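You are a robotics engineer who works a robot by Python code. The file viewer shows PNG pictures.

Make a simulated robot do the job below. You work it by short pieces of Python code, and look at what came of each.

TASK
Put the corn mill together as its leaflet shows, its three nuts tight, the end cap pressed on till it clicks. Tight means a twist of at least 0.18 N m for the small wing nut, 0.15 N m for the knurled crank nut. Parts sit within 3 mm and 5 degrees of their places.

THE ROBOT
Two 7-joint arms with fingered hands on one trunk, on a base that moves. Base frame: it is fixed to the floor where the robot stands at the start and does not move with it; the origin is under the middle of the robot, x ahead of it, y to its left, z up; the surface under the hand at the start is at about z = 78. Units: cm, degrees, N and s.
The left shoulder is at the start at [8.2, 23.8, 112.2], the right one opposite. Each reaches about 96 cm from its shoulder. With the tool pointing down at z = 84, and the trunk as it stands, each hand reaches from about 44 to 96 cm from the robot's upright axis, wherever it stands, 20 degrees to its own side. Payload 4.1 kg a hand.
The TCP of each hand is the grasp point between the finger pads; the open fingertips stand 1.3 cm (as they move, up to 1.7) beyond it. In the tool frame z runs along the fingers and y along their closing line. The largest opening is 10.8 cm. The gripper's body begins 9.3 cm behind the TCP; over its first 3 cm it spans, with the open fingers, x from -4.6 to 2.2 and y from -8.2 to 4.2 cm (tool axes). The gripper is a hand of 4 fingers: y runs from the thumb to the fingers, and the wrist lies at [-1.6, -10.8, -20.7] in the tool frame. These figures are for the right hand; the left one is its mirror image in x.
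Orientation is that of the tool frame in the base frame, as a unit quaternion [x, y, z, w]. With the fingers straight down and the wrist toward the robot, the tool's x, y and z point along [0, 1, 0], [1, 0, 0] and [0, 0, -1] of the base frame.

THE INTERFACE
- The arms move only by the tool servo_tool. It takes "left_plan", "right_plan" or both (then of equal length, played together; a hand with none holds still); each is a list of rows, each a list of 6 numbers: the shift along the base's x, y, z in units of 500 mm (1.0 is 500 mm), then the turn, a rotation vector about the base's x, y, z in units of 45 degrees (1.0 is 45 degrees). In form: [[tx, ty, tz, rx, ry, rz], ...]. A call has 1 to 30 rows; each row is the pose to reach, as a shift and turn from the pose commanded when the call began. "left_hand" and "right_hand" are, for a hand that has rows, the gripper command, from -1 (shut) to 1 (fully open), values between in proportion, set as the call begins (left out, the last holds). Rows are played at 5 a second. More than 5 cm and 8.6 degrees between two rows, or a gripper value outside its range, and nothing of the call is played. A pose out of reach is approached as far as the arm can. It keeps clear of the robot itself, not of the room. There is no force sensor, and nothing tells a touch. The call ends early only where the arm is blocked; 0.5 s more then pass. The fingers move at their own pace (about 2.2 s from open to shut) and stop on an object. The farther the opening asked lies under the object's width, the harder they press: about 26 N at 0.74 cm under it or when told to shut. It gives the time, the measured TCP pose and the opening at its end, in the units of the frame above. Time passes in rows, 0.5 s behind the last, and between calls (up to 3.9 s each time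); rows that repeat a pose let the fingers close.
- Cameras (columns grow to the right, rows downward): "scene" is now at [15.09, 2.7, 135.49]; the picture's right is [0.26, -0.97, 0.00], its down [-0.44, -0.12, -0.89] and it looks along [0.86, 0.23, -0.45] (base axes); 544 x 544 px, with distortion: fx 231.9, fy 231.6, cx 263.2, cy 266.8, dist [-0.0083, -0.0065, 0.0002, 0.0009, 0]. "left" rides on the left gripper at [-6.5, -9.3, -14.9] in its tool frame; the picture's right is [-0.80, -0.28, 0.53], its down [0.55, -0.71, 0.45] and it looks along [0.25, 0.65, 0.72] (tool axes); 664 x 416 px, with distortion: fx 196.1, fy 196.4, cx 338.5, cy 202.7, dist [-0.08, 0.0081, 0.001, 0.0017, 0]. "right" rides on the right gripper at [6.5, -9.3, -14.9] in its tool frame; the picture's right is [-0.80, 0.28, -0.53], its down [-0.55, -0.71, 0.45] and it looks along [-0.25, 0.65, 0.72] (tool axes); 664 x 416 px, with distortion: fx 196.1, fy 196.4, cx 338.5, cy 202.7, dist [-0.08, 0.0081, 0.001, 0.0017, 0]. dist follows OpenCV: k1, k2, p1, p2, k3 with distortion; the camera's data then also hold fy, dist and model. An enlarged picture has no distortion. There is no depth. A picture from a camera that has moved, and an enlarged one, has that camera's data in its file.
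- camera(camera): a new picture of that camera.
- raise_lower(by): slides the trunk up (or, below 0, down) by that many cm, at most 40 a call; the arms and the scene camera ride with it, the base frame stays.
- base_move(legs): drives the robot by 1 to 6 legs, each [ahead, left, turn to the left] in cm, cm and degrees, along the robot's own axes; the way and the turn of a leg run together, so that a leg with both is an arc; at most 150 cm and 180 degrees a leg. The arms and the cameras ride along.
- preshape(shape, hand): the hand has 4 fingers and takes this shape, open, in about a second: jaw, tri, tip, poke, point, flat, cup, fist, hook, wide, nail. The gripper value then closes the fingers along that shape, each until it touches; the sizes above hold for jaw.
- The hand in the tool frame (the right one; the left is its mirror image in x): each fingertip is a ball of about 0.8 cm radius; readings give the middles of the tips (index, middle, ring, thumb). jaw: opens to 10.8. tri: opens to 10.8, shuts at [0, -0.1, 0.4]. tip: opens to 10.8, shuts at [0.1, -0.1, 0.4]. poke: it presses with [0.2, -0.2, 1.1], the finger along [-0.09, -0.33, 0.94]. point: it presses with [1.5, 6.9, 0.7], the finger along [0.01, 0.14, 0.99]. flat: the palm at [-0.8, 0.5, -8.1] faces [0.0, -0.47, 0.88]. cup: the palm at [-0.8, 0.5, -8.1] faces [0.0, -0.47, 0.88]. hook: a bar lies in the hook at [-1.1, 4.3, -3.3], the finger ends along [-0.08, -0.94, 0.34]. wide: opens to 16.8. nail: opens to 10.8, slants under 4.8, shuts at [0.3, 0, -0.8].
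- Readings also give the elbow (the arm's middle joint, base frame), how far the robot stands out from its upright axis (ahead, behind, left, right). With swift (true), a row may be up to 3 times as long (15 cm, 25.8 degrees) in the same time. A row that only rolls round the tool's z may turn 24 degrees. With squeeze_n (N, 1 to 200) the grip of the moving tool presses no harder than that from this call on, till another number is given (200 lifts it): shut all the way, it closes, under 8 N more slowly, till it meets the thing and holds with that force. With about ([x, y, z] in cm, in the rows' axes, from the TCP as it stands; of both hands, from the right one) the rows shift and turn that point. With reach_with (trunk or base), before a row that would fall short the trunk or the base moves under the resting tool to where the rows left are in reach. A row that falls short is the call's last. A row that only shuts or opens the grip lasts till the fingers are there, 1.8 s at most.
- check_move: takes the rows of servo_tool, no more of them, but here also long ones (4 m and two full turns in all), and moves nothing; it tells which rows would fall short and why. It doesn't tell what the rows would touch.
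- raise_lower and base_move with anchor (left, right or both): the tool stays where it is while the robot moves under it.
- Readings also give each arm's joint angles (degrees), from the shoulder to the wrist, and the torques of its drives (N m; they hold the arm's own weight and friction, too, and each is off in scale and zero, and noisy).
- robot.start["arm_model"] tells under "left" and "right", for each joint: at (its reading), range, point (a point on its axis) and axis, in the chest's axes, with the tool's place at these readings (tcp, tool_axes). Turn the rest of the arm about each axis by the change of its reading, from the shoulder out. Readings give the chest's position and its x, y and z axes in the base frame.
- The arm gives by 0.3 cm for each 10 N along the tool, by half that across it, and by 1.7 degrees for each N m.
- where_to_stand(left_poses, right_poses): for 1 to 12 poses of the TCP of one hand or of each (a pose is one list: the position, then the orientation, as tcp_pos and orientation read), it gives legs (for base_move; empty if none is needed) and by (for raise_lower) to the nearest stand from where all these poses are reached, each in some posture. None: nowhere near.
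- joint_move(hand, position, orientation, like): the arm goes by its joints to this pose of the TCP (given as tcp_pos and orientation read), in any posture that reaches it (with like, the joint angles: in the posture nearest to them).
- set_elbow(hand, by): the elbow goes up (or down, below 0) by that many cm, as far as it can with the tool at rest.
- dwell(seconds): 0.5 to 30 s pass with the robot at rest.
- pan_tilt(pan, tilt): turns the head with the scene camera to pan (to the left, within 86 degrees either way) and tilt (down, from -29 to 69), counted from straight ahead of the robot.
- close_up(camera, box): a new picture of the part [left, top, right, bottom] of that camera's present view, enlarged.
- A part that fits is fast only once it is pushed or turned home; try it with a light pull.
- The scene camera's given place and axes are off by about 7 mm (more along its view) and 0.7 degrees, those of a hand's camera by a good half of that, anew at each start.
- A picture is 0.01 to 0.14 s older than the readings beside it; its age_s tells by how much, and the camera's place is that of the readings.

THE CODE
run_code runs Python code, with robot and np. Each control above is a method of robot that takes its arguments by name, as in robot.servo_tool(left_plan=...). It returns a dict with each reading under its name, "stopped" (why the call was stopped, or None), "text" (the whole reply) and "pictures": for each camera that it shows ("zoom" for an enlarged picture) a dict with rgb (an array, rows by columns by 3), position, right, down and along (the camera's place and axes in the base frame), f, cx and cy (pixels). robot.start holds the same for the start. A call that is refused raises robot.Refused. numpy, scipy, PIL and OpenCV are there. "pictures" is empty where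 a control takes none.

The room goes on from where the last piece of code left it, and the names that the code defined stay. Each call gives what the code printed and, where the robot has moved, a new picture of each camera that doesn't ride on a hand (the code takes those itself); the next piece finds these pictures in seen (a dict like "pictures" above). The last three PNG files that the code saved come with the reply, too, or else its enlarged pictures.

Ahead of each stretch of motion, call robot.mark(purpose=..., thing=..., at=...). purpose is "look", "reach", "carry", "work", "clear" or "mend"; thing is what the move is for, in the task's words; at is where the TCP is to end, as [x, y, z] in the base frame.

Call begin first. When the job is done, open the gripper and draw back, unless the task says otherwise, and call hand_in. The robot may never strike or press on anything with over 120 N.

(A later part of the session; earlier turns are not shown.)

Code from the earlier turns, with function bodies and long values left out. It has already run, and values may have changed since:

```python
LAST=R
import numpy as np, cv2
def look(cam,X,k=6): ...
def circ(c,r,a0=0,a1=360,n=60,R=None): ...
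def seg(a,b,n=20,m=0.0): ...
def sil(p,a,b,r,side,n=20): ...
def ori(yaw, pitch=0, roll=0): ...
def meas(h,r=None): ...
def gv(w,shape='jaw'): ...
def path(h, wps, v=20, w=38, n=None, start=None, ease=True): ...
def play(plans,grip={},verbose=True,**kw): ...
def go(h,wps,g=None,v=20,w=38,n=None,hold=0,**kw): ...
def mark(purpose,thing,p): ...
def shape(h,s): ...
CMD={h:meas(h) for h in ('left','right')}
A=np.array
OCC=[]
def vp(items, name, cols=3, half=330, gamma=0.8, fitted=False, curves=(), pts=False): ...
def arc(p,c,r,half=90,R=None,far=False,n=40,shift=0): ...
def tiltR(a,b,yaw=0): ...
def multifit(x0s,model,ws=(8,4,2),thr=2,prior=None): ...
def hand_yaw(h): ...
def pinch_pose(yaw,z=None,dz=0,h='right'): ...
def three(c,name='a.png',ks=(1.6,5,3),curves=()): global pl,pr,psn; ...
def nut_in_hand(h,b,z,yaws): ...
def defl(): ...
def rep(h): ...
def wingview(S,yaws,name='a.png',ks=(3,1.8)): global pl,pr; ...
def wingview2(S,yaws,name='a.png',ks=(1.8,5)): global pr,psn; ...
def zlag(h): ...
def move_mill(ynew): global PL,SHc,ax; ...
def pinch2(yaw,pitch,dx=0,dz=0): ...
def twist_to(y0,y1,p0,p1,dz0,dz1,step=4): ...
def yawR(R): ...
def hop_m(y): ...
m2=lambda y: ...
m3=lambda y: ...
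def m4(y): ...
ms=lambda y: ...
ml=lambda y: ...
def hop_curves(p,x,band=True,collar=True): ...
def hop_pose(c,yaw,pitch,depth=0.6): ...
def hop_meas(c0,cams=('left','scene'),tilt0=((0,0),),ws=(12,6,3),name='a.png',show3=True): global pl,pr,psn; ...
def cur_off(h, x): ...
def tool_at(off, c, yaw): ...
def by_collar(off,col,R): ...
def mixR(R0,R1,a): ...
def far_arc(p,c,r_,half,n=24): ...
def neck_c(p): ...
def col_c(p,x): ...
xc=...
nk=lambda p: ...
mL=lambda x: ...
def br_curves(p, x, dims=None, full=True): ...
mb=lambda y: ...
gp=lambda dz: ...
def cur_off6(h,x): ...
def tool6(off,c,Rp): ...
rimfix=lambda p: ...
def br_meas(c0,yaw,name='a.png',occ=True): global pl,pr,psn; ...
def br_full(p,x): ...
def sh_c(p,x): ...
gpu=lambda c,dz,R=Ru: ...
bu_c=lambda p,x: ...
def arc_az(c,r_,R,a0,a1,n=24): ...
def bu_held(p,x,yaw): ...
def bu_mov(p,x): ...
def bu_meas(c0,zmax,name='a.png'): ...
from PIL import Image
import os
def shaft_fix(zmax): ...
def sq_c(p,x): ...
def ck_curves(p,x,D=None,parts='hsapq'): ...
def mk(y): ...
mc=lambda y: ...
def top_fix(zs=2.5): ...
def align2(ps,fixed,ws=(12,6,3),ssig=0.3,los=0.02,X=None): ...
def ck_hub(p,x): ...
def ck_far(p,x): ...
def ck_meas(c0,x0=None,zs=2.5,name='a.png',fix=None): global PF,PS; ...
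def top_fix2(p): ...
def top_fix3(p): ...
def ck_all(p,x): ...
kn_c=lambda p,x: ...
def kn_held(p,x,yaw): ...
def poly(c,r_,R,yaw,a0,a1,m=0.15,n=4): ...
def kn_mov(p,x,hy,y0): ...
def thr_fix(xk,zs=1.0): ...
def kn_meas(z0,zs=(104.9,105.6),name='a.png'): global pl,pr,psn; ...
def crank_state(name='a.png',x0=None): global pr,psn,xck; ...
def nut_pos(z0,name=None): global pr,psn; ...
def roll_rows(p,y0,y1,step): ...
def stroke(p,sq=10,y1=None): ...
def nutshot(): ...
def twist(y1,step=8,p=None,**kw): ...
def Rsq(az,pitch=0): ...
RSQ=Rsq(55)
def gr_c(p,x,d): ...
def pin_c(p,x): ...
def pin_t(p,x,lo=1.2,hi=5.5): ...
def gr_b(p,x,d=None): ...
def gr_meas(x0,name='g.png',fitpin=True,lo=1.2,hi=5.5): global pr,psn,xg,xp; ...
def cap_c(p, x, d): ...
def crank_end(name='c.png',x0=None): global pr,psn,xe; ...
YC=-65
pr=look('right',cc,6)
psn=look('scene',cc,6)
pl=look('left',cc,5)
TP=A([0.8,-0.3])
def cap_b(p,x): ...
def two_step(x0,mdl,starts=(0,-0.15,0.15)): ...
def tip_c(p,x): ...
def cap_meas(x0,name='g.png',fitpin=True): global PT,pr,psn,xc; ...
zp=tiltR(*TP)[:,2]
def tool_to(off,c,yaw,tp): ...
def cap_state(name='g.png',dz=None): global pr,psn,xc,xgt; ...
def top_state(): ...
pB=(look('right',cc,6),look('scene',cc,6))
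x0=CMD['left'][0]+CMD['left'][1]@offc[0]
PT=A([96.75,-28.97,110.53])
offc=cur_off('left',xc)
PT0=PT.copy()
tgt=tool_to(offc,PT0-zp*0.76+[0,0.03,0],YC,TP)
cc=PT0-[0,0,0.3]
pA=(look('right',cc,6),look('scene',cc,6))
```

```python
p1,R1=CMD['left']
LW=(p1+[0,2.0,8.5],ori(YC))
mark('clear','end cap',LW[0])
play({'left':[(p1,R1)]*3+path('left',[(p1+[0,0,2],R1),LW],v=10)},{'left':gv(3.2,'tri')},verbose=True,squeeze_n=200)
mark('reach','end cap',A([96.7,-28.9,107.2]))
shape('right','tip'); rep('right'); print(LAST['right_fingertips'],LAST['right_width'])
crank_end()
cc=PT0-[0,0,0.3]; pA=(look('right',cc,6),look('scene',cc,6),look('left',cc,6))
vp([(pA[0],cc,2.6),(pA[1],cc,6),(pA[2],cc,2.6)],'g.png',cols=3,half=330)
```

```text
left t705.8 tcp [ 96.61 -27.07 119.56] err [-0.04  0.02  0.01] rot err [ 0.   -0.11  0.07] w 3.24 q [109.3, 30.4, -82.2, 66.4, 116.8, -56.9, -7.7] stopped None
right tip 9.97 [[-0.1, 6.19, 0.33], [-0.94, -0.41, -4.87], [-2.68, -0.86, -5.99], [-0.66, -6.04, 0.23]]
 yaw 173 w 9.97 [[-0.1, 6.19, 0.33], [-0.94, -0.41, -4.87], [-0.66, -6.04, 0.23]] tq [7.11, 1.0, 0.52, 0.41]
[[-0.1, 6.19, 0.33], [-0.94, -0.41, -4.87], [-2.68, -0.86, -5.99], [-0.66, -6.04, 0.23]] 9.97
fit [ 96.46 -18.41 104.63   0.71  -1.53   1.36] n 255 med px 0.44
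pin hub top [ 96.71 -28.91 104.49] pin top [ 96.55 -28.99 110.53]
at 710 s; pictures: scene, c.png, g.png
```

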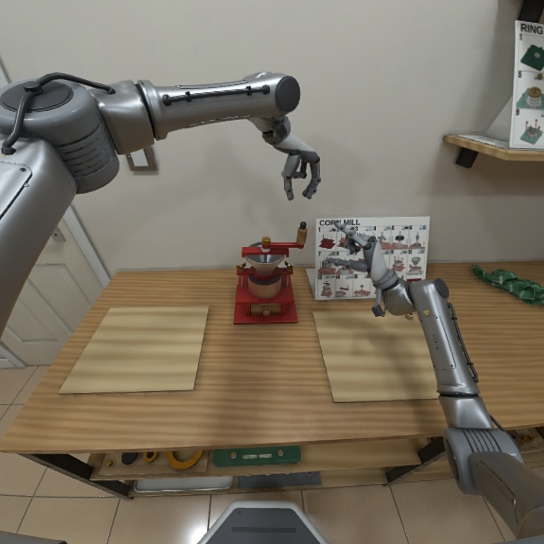

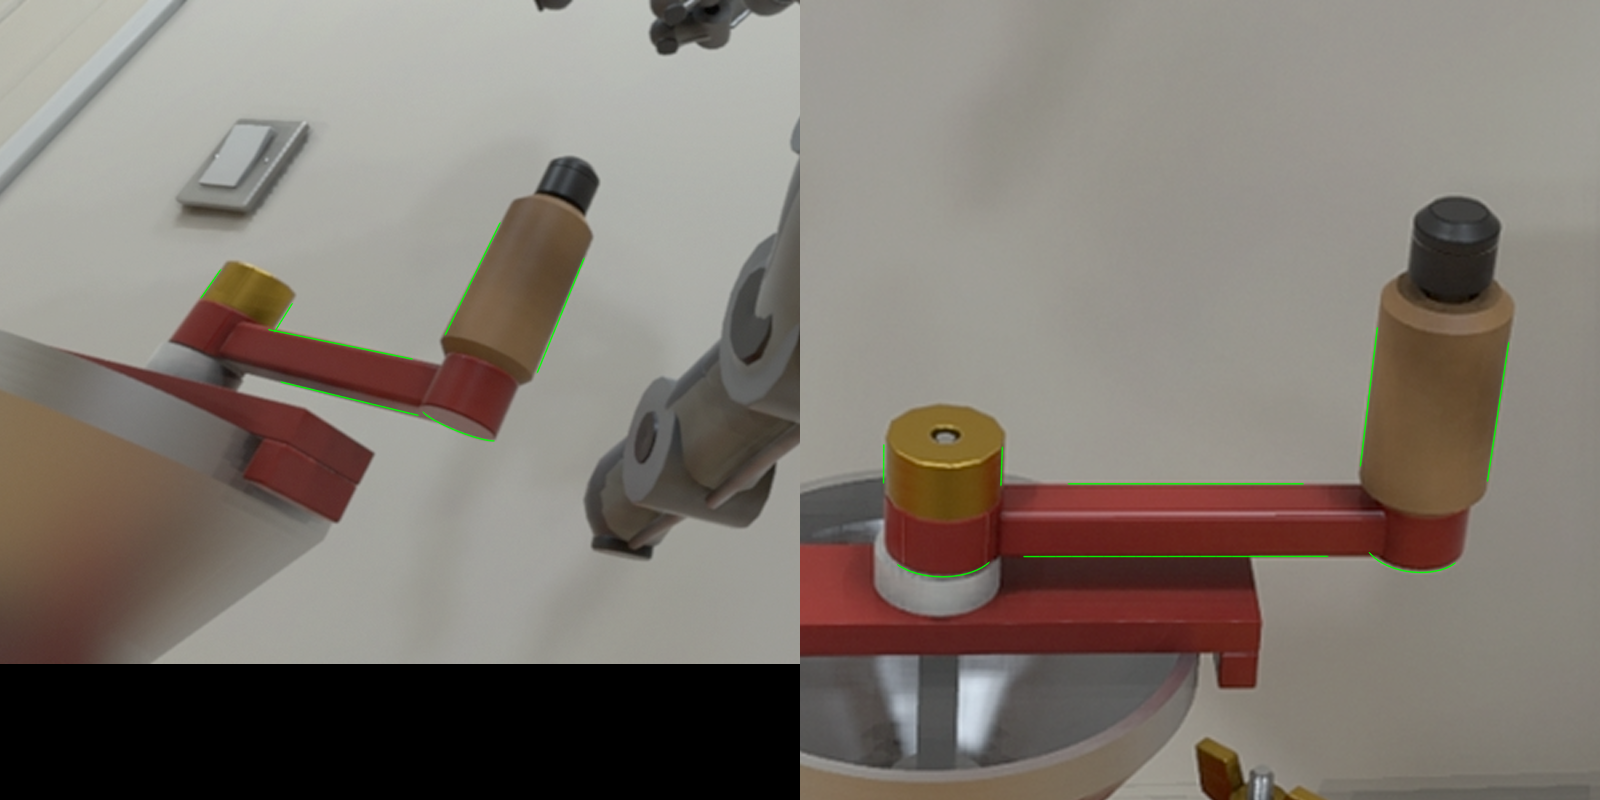

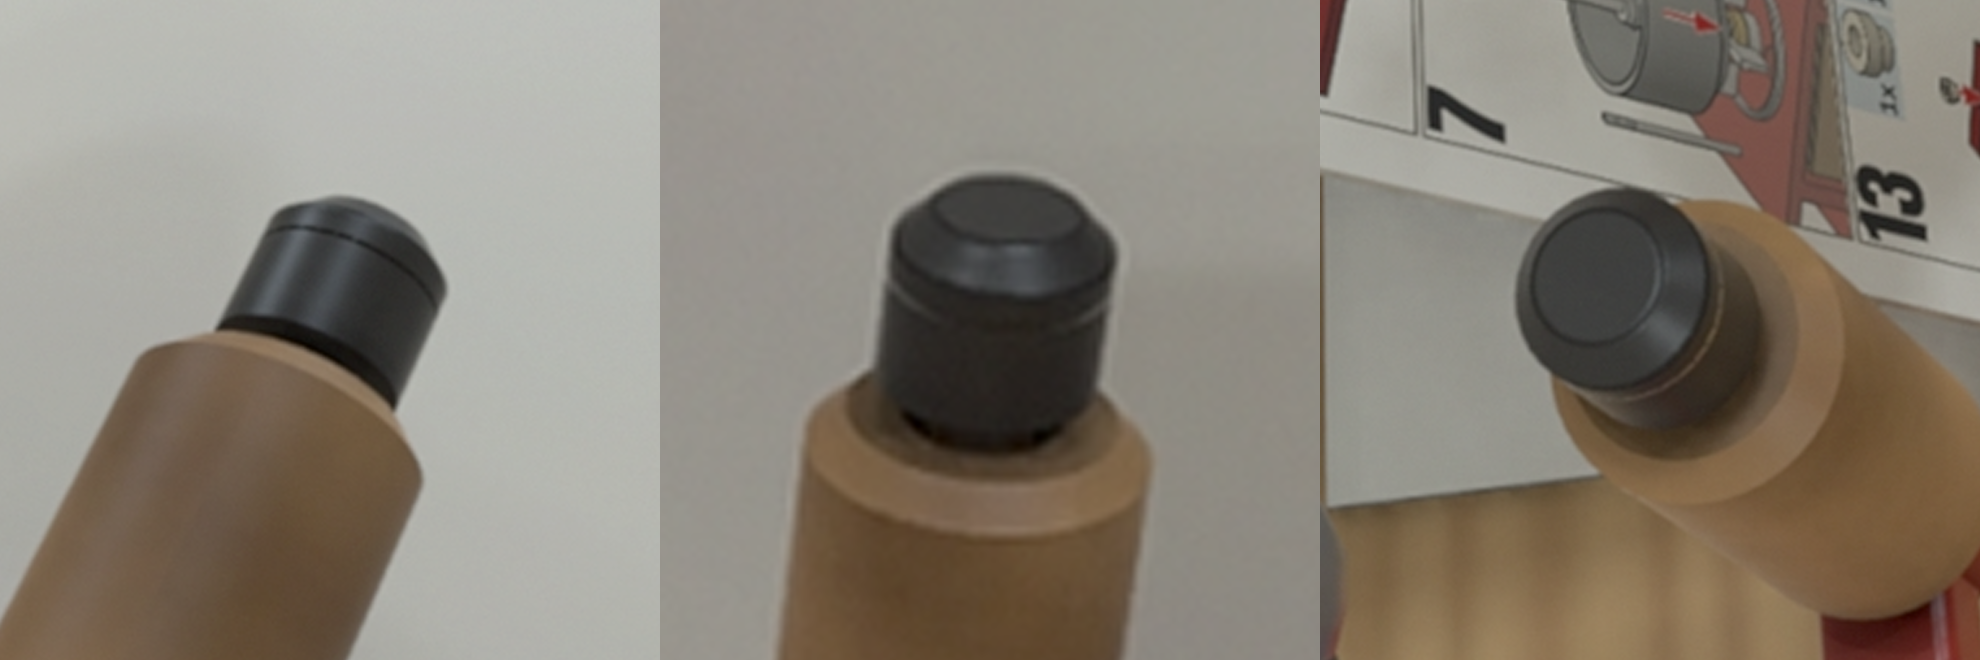

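```python
from scipy.spatial.transform import Rotation as Ro
AXM=A([96.70,-28.95,107.18])
RQ=RSQ@Ro.from_rotvec([0,0,np.radians(2.8)]).as_matrix()
print(RQ@A([-0.05,4.65,0.35]),RQ@A([-0.5,-4.65,0.25]))
mid=A([-0.275,0,0.3])
pq=AXM-RQ@mid-A([0.04,-0.08,0.05])
mark('reach','end cap',pq)
go('right',[(pq-RQ[:,2]*4,RQ),(pq,RQ)],g=gv(9.9,'tri'),v=8)
print(LAST['right_fingertips']); p_,R_=meas('right'); T=A([p_+R_@A(t) for t in LAST['right_fingertips']]); print(T[[0,3]])
def sqview(name='g.png'):
    global pr,psn,pl
    cc=AXM; pr=look('right',cc,2.5); psn=look('scene',cc,6); pl=look('left',cc+[0,0,3],3.5)
    vp([(pr,cc,1.0),(psn,cc,2.6),(pl,cc+[0,0,3],1.8)],name,cols=3,half=330)
sqview()
```

```text
[0.43 0.13 4.64] [ 0.37  0.05 -4.67]
right t712.5 tcp [ 96.26 -29.06 107.21] err [ 0.   -0.1   0.07] rot err [ 0.17 -0.03  0.31] w 10.22 q [28.2, 17.8, 2.4, 87.8, 136.6, -41.9, -88.7] stopped None
[[0.0, 5.61, 0.43], [-0.89, -0.37, -5.14], [-2.68, -0.86, -5.99], [-0.68, -5.64, 0.28]]
[[ 96.73 -28.88 112.81]
 [ 96.76 -29.04 101.54]]
at 712 s; pictures: scene, g.png
```

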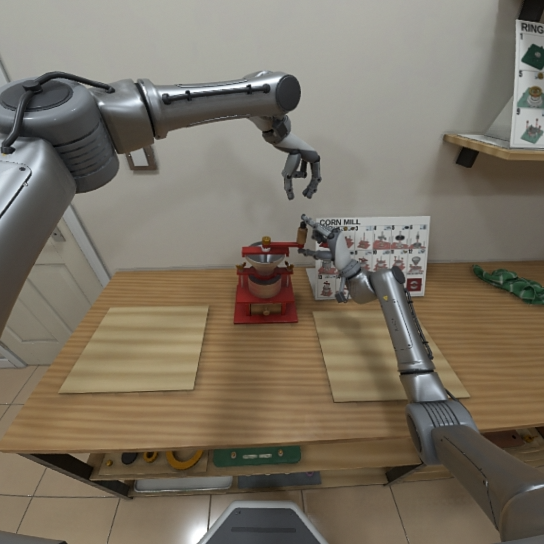

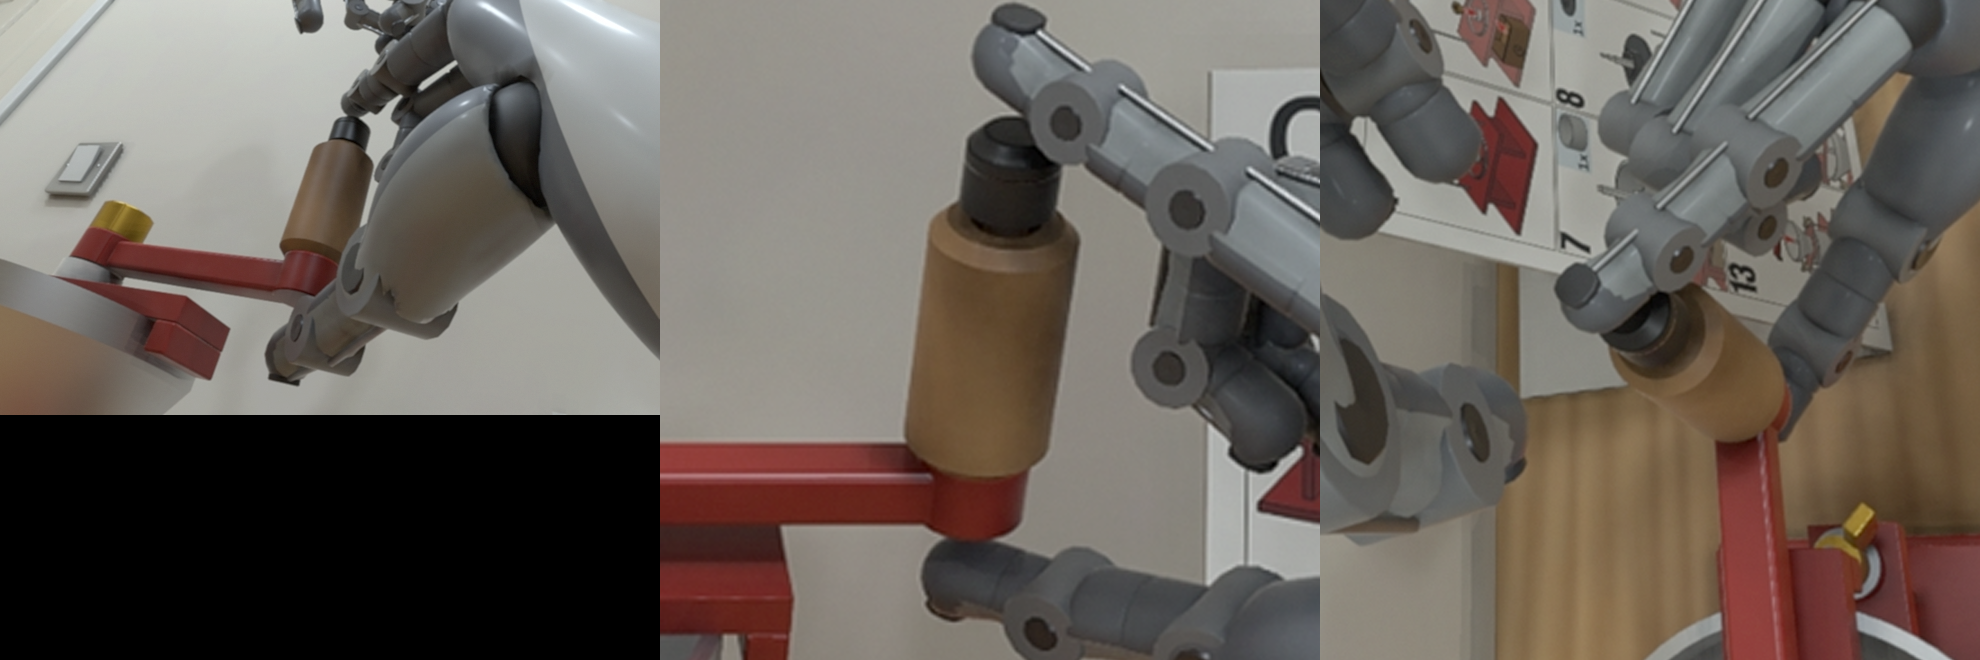

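```python
psn=look('scene',AXM+[0,0,4.5],6); pl=look('left',AXM+[0,0,4.5],6); pr=look('right',AXM+[0,0,4.5],6); OCC.clear()
ct=A([96.68,-29.0,111.25])
cv=[circ(ct,0.61),seg(ct,ct+[0,0,2.6],10),circ(T[0],0.8),circ(T[0],0.1)]
vp([(pr,AXM+[0,0,4.5],3),(psn,AXM+[0,0,4.5],7),(pl,AXM+[0,0,4.5],3.5)],'g.png',half=330,curves=cv)
```

```text
at 712 s; pictures: g.png
```

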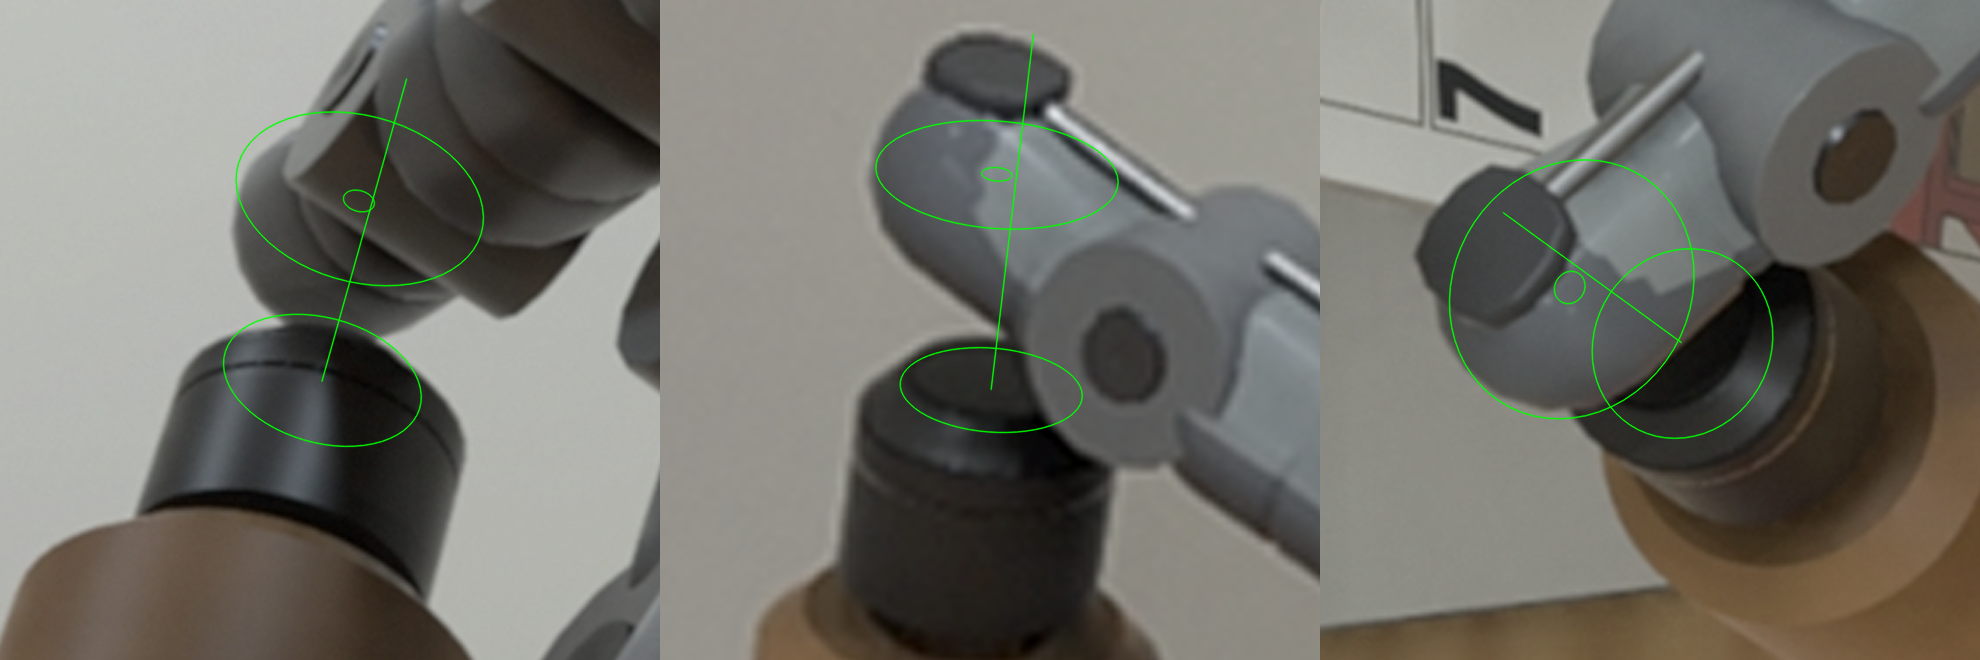

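```python
mark('work','end cap',pq)
p2=pq+[0,-0.05,-0.05]
play({'right':[(p2,RQ)]*7},{'right':-1},verbose=True,squeeze_n=200)
print(LAST['right_fingertips']); p_,R_=meas('right'); T=A([p_+R_@A(t) for t in LAST['right_fingertips']]); print(T[[0,3]])
cc=PT0-[0,0,0.3]; pB=(look('right',cc,6),look('scene',cc,6),look('left',cc,6))
vp([(pB[0],cc,2.2),(pB[1],cc,6),(pB[2],cc,2.6)],'g.png',cols=3,half=330)
sqview('c.png'); top_state()
```

```text
right t719.2 tcp [ 96.24 -29.05 107.01] err [-0.03 -0.04 -0.08] rot err [0.54 0.14 0.32] w 7.68 q [28.1, 17.6, 2.7, 87.6, 136.7, -42.1, -88.8] stopped None
[[0.09, 4.68, 0.58], [-0.88, -0.23, -6.3], [-2.67, -0.46, -7.11], [-0.39, -4.13, 0.25]]
[[ 96.69 -28.69 111.69]
 [ 96.52 -28.91 102.87]]
rim [-0.05 -0.07  0.28] bridge [-0.17 -0.02  1.05]
at 722 s; pictures: scene, g.png, c.png
```

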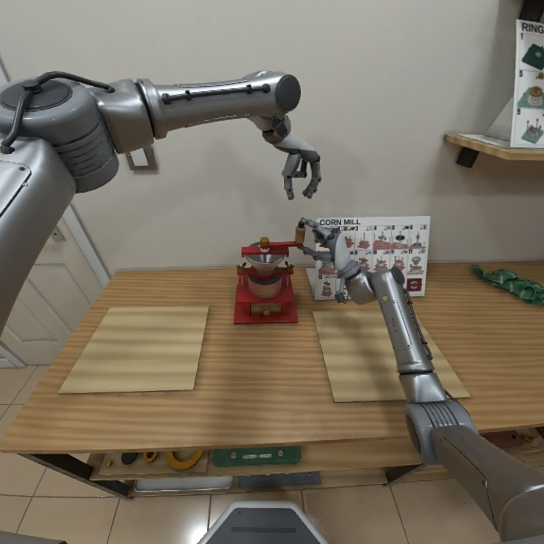

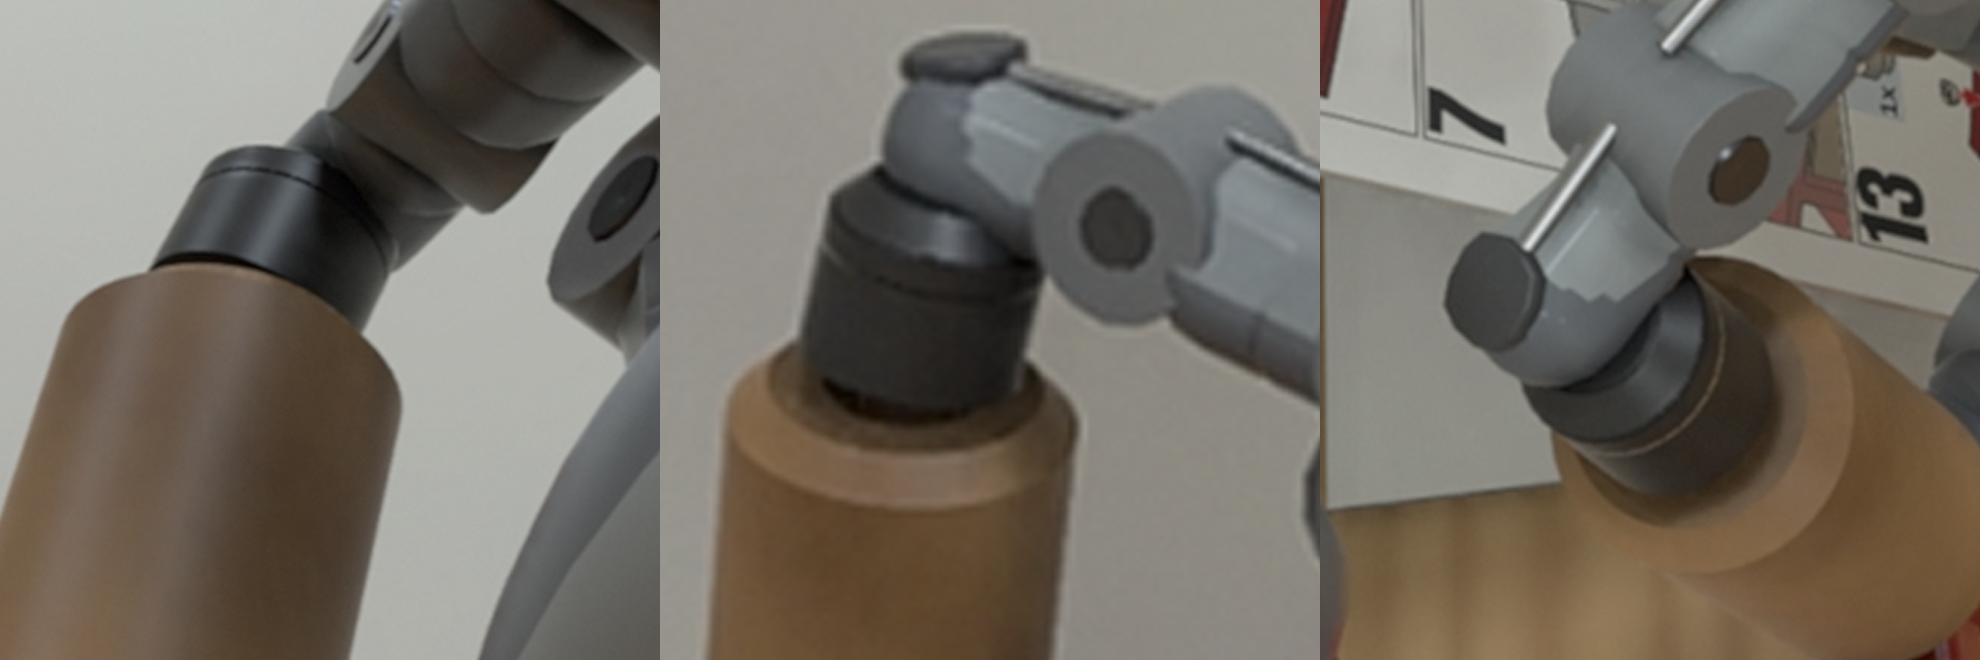

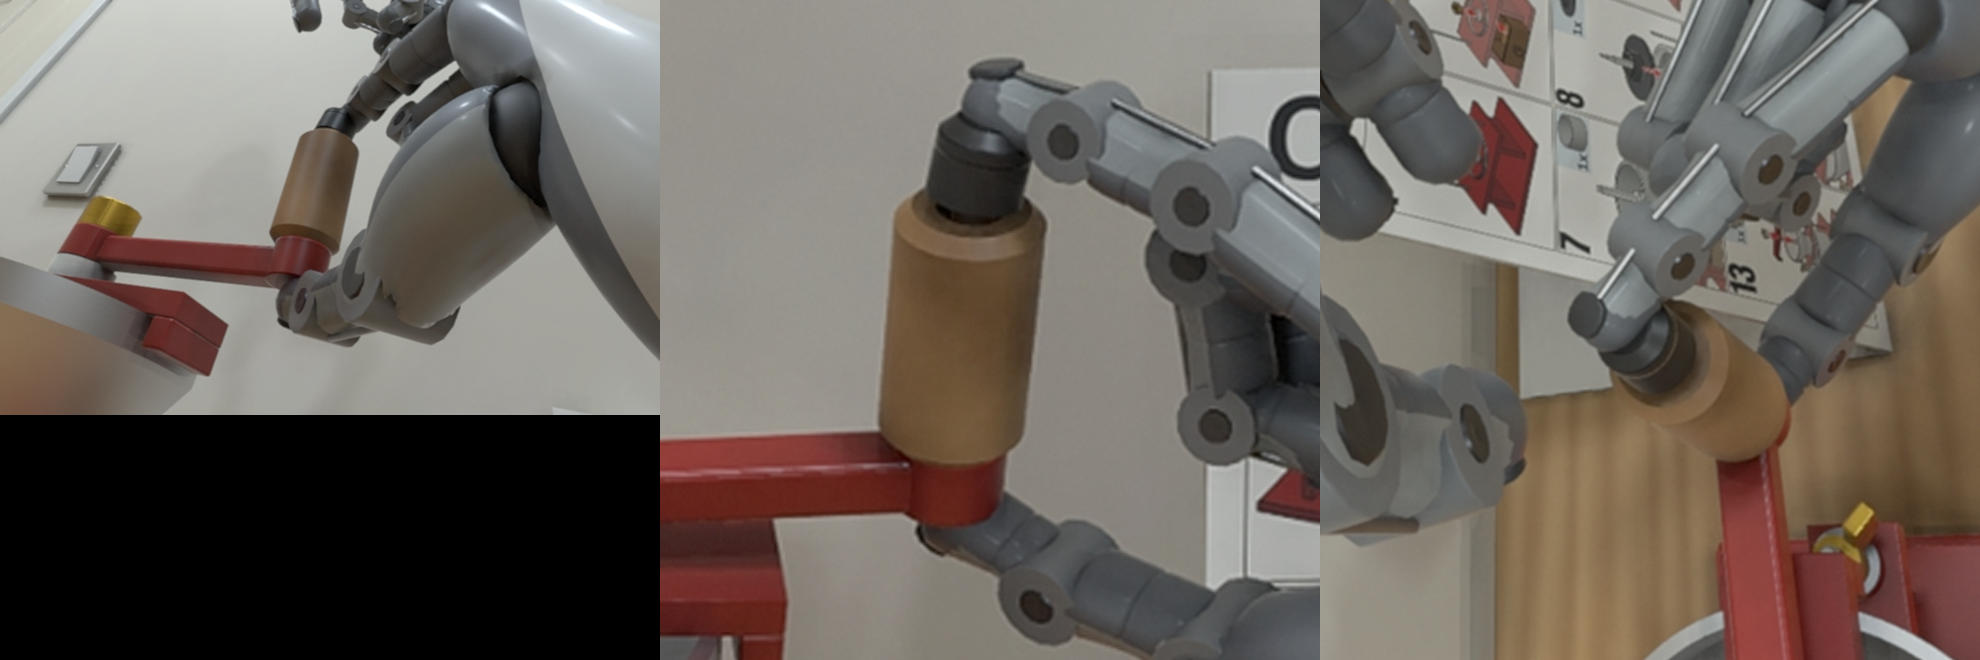

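```python
OCC.clear()
cc=AXM+[0,0,0.5]; pr=look('right',cc,4); psn=look('scene',cc,6); pl=look('left',cc+[0,0,2],5)
def gm(p,x):
    c=A(x[:3]); R=tiltR(x[3],x[4]); z=R[:,2]; o,_=p.pose()
    out=[sil(p,c-z*0.5,c-z*4.4,1.38,s) for s in (1,-1)]+[arc(p,c-z*0.25,1.38,70,R,n=24),arc(p,c-z*4.75,1.38,60,R,n=24)]
    out+=[arc(p,c-z*6.38,1.09,50,R,n=16)]
    return out
xg=multifit([[96.7+a,-28.4+b,109.75,-1,0] for a in (-0.2,0,0.2) for b in (-0.15,0,0.15)],lambda y:[(p,c) for p in (pr,psn) for c in gm(p,y)],ws=(8,4,2))
def cm(p,x):
    c=A(x[:3]); R=tiltR(x[3],x[4]); z=R[:,2]; o,_=p.pose()
    out=[sil(p,c+z*0.15,c+z*1.15,0.88,s,n=12) for s in (1,-1)]+[arc(p,c+z*0.92,0.88,60,R,n=20),arc(p,c,0.89,60,R,n=20)]
    return out
xc=multifit([[xg[0],xg[1],xg[2]+d,a,0] for d in (0.15,0.3) for a in (0,4,8)],lambda y:[(p,c) for p in (pr,psn) for c in cm(p,y)],ws=(6,3,2),thr=1.2)
print('rel',xc-xg,'cap top',xc[:3]+tiltR(xc[3],xc[4])[:,2]*1.5,'tips',T[[0,3]])
ims=[]
for p,k in zip((pr,psn,pl),(1.8,4,2.2)):
    vp([(p,cc+[0,0,1],k)],'t.png',cols=1,half=330,curves=gm(p,xg)+cm(p,xc)+[circ(T[0],0.15),circ(T[3],0.15)]); ims.append(np.array(Image.open('t.png')))
Image.fromarray(np.hstack(ims)).save('g.png'); os.remove('t.png')
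print([k for k in LAST if 'right' in k]); print(LAST['right_joint torques'] if 'right_joint torques' in LAST else '')
```

```text
fit [ 96.34 -28.27 109.93  -1.04  -2.4 ] n 166 med px 0.38
fit [ 96.41 -28.27 110.23   3.17  -2.35] n 112 med px 0.26
rel [0.07 0.   0.3  4.21 0.04] cap top [ 96.35 -28.35 111.73] tips [[ 96.69 -28.69 111.69]
 [ 96.52 -28.91 102.87]]
['right_tcp_pos', 'right_orientation', 'right_width', 'right_shape', 'right_fingertips', 'right_joint angles', 'right_joint torques', 'right_elbow', "right joints allow a turn about the tool's z of"]
[18.51, 8.41, 3.45, 8.47, 1.28, 0.55, 0.33]
at 727 s; pictures: g.png
```

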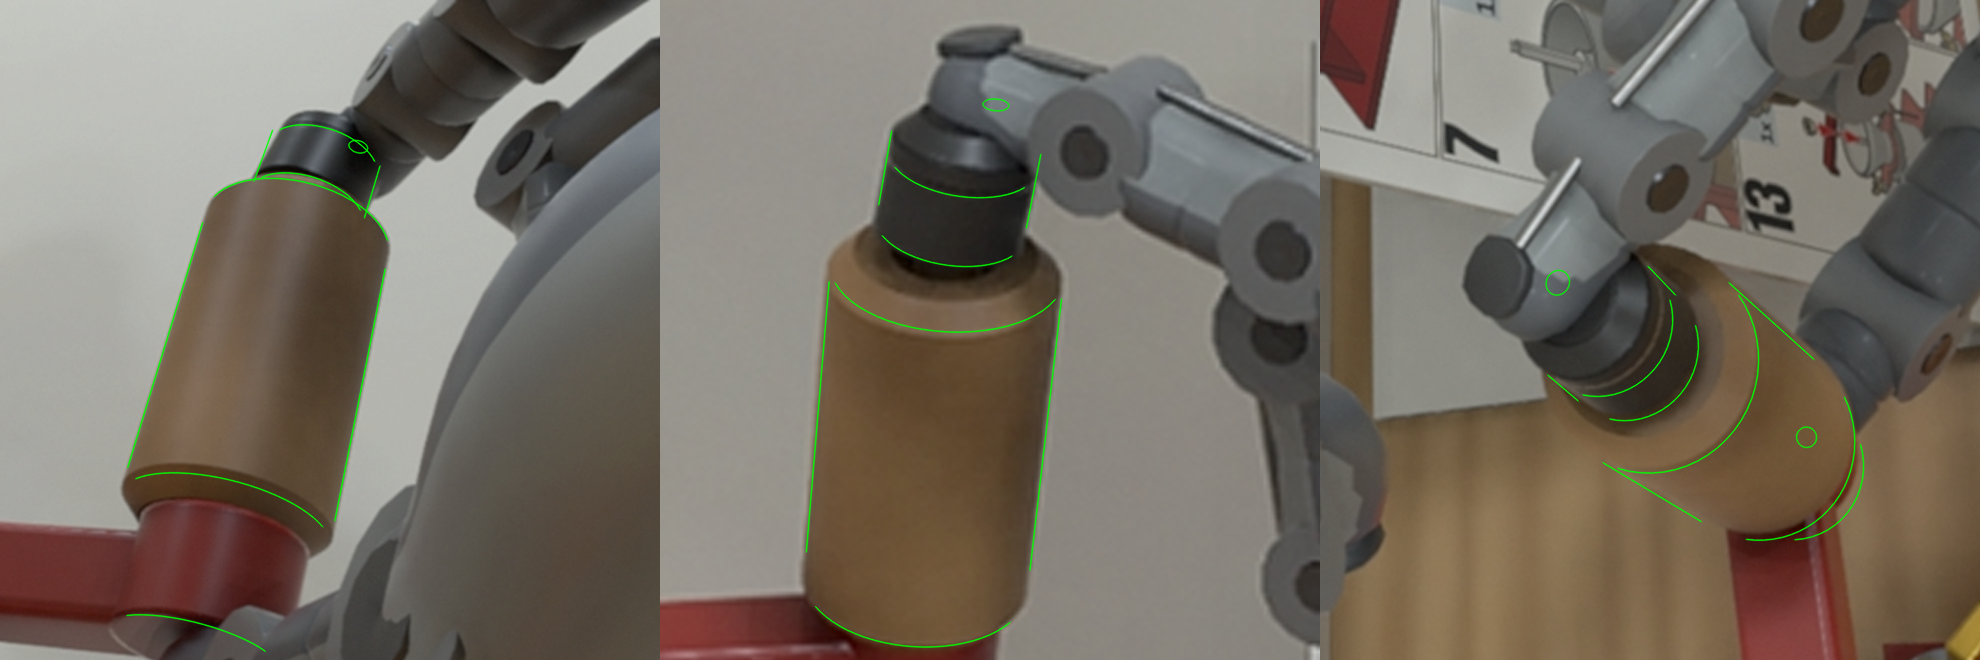

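```python
p2,R2=CMD['right']
Rr=Ro.from_rotvec([0,np.radians(-1.5),0]).as_matrix()
p3=p2+[0.0,0.0,-0.5]
mark('work','end cap',p3)
go('right',[(p3,Rr@R2)],v=0.6,w=3)
def sq_meas(name='g.png'):
    global pr,psn,pl,xg,xc,T
    p_,R_=meas('right'); T=A([p_+R_@A(t) for t in LAST['right_fingertips']]); OCC.clear()
    cc=AXM+[0,0,0.5]; pr=look('right',cc,4); psn=look('scene',cc,6); pl=look('left',cc+[0,0,2],5)
    xg=multifit([[96.6+a,-28.7+b,109.6+c,0,-1] for a in (-0.2,0.2) for b in (-0.3,0,0.3) for c in (-0.2,0.1)],lambda y:[(p,c) for p in (pr,psn) for c in gm(p,y)],ws=(8,4,2))
    xc=multifit([[xg[0],xg[1],xg[2]+d,a,xg[4]] for d in (0.05,0.17,0.3) for a in (-4,0,4)],lambda y:[(p,c) for p in (pr,psn) for c in cm(p,y)],ws=(6,3,2),thr=1.2)
    print('rel',xc-xg,'cap top',xc[:3]+tiltR(xc[3],xc[4])[:,2]*1.5,'tips',T[[0,3]],LAST['right_fingertips'])
    ims=[]
    for p,k in zip((pr,psn,pl),(1.8,4,2.2)):
        vp([(p,cc+[0,0,1],k)],'t.png',cols=1,half=330,curves=gm(p,xg)+cm(p,xc)+[circ(T[0],0.15),circ(T[3],0.15)]); ims.append(np.array(Image.open('t.png')))
    Image.fromarray(np.hstack(ims)).save(name); os.remove('t.png')
    cc=PT0-[0,0,0.3]; pB=(look('right',cc,6),look('scene',cc,6),look('left',cc,6))
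    vp([(pB[0],cc,2.2),(pB[1],cc,6),(pB[2],cc,2.6)],'c.png',cols=3,half=330)
sq_meas(); top_state()
```

```text
right t728.4 tcp [ 96.23 -29.27 106.72] err [-0.03 -0.26  0.13] rot err [0.93 0.32 0.3 ] w 7.48 q [28.3, 16.3, 4.0, 85.8, 137.0, -44.8, -90.7] stopped None
fit [ 96.08 -28.41 109.74  -0.91  -2.09] n 174 med px 0.32
fit [ 96.14 -28.42 110.06   4.97  -7.75] n 99 med px 0.43
rel [ 0.06 -0.01  0.32  5.88 -5.66] cap top [ 95.94 -28.55 111.54] tips [[ 96.58 -28.88 111.52]
 [ 96.64 -29.04 102.93]] [[0.13, 4.78, 0.64], [-0.88, -0.23, -6.3], [-2.67, -0.46, -7.11], [-0.36, -3.79, 0.33]]
rim [-0.05 -0.07  0.31] bridge [-0.58 -0.01  1.12]
at 728 s; pictures: scene, g.png, c.png
```

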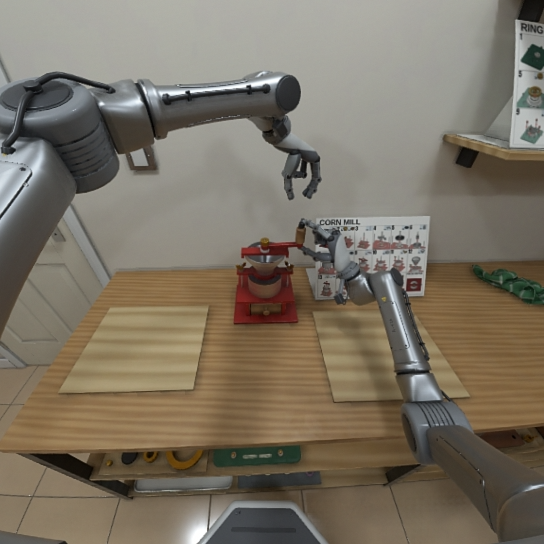

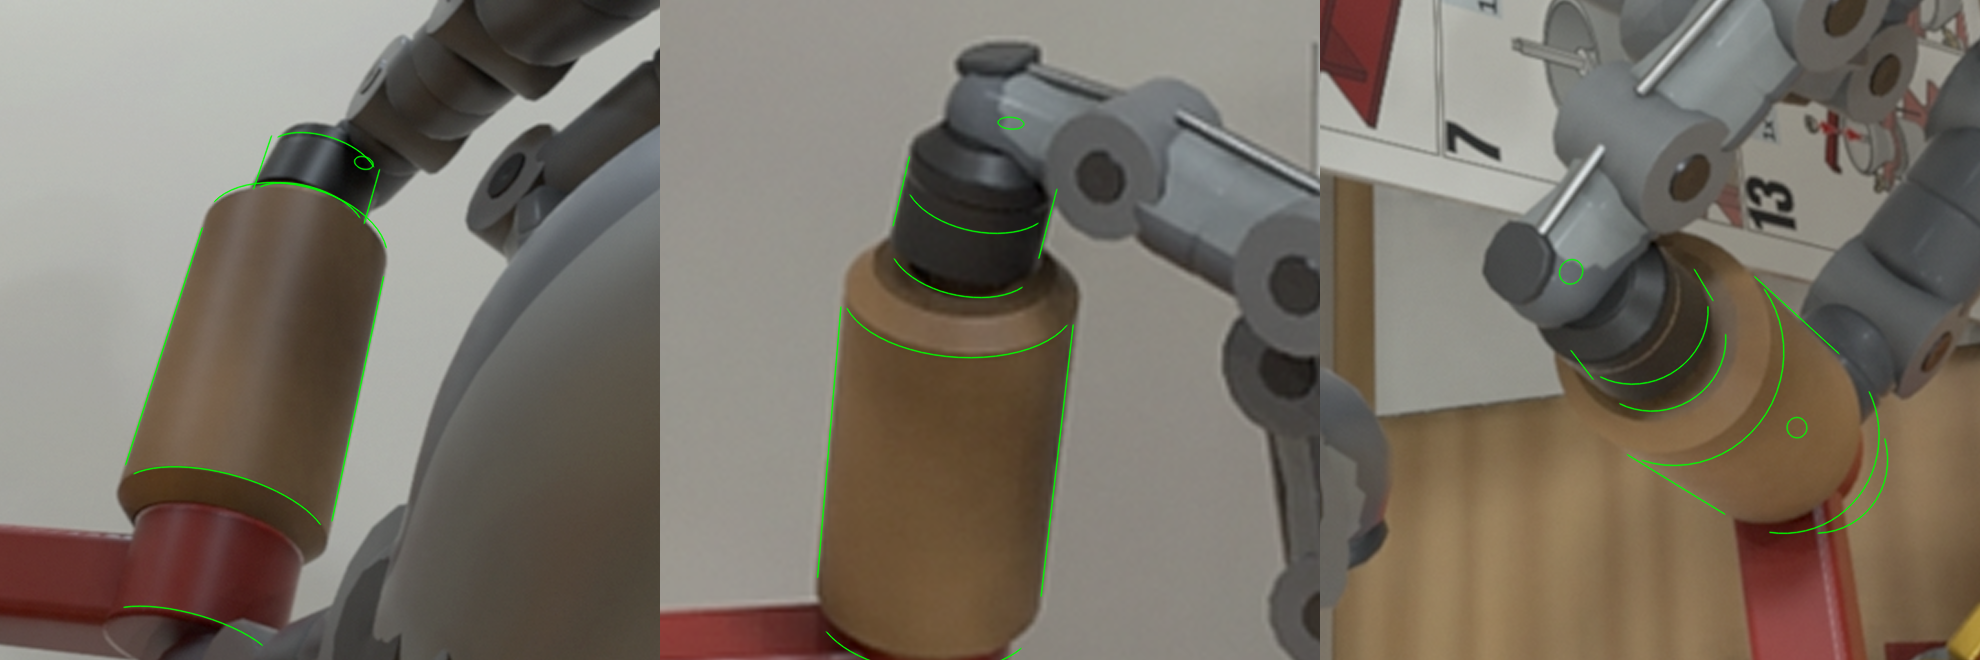

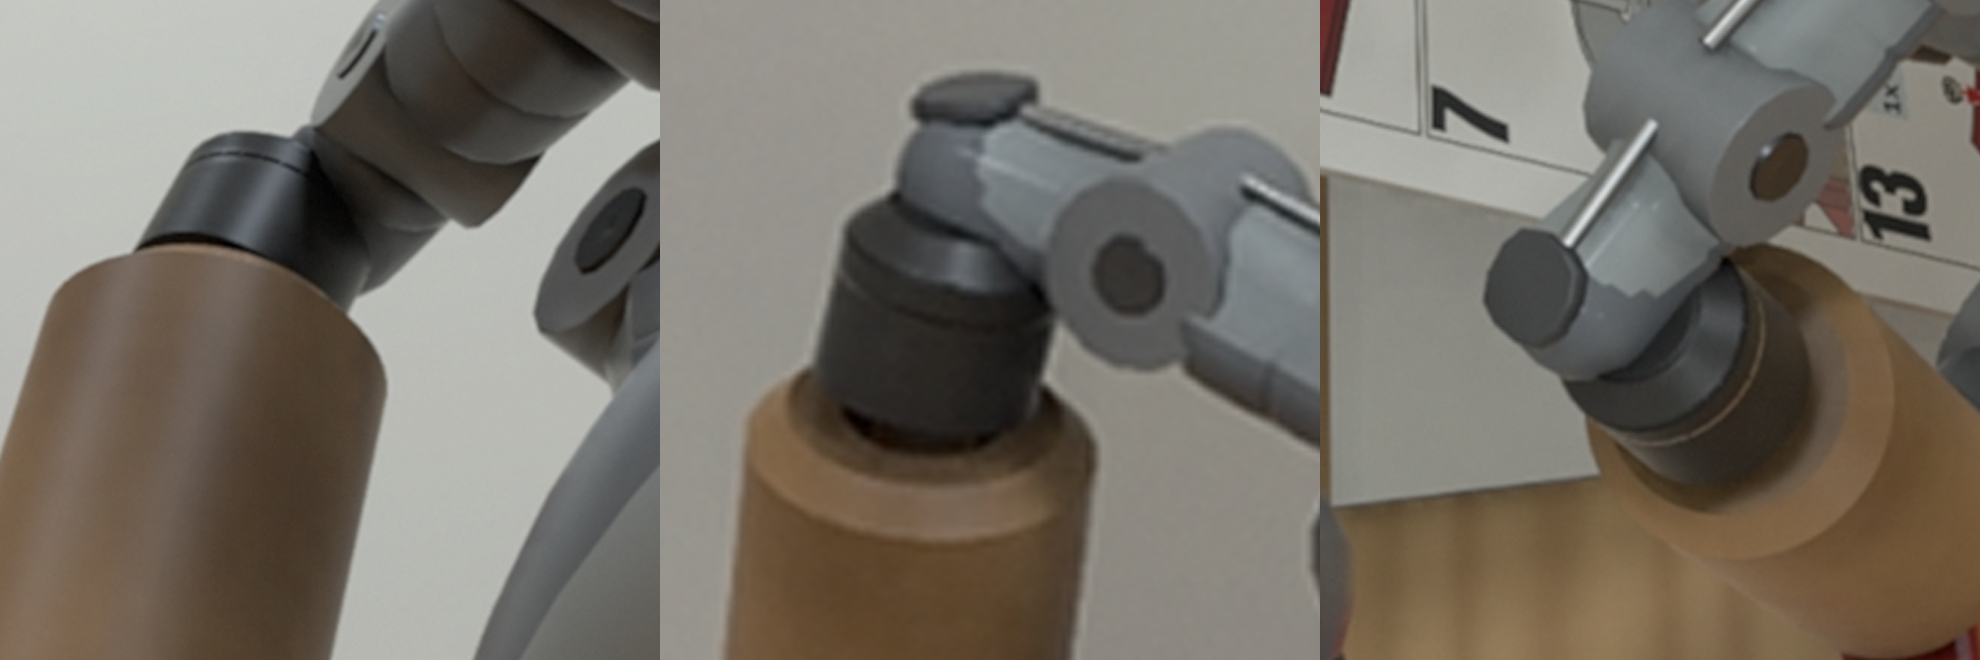

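```python
mark('mend','end cap',pq)
play({'right':[(CMD['right'][0],CMD['right'][1])]+path('right',[(pq,RQ)],v=0.8,w=3)},{'right':1},verbose=True)
sq_meas(); top_state()
```

```text
right t730.9 tcp [ 96.22 -28.98 107.1 ] err [-0.04 -0.02 -0.04] rot err [0.04 0.23 0.33] w 10.01 q [28.2, 17.9, 2.5, 87.9, 136.1, -42.0, -88.2] stopped None
fit [ 96.89 -28.88 109.53   0.49  -2.05] n 163 med px 0.24
fit [ 96.96 -28.92 109.73  -3.88  -0.15] n 120 med px 0.42
rel [ 0.07 -0.04  0.2  -4.37  1.9 ] cap top [ 96.95 -28.82 111.22] tips [[ 96.72 -28.93 113.18]
 [ 96.67 -29.09 100.98]] [[-0.07, 6.09, 0.31], [-0.9, -0.38, -5.12], [-2.69, -0.82, -5.95], [-0.76, -6.09, 0.17]]
rim [-0.09 -0.07  0.45] bridge [-0.44 -0.19  1.16]
at 735 s; pictures: scene, g.png, c.png
```

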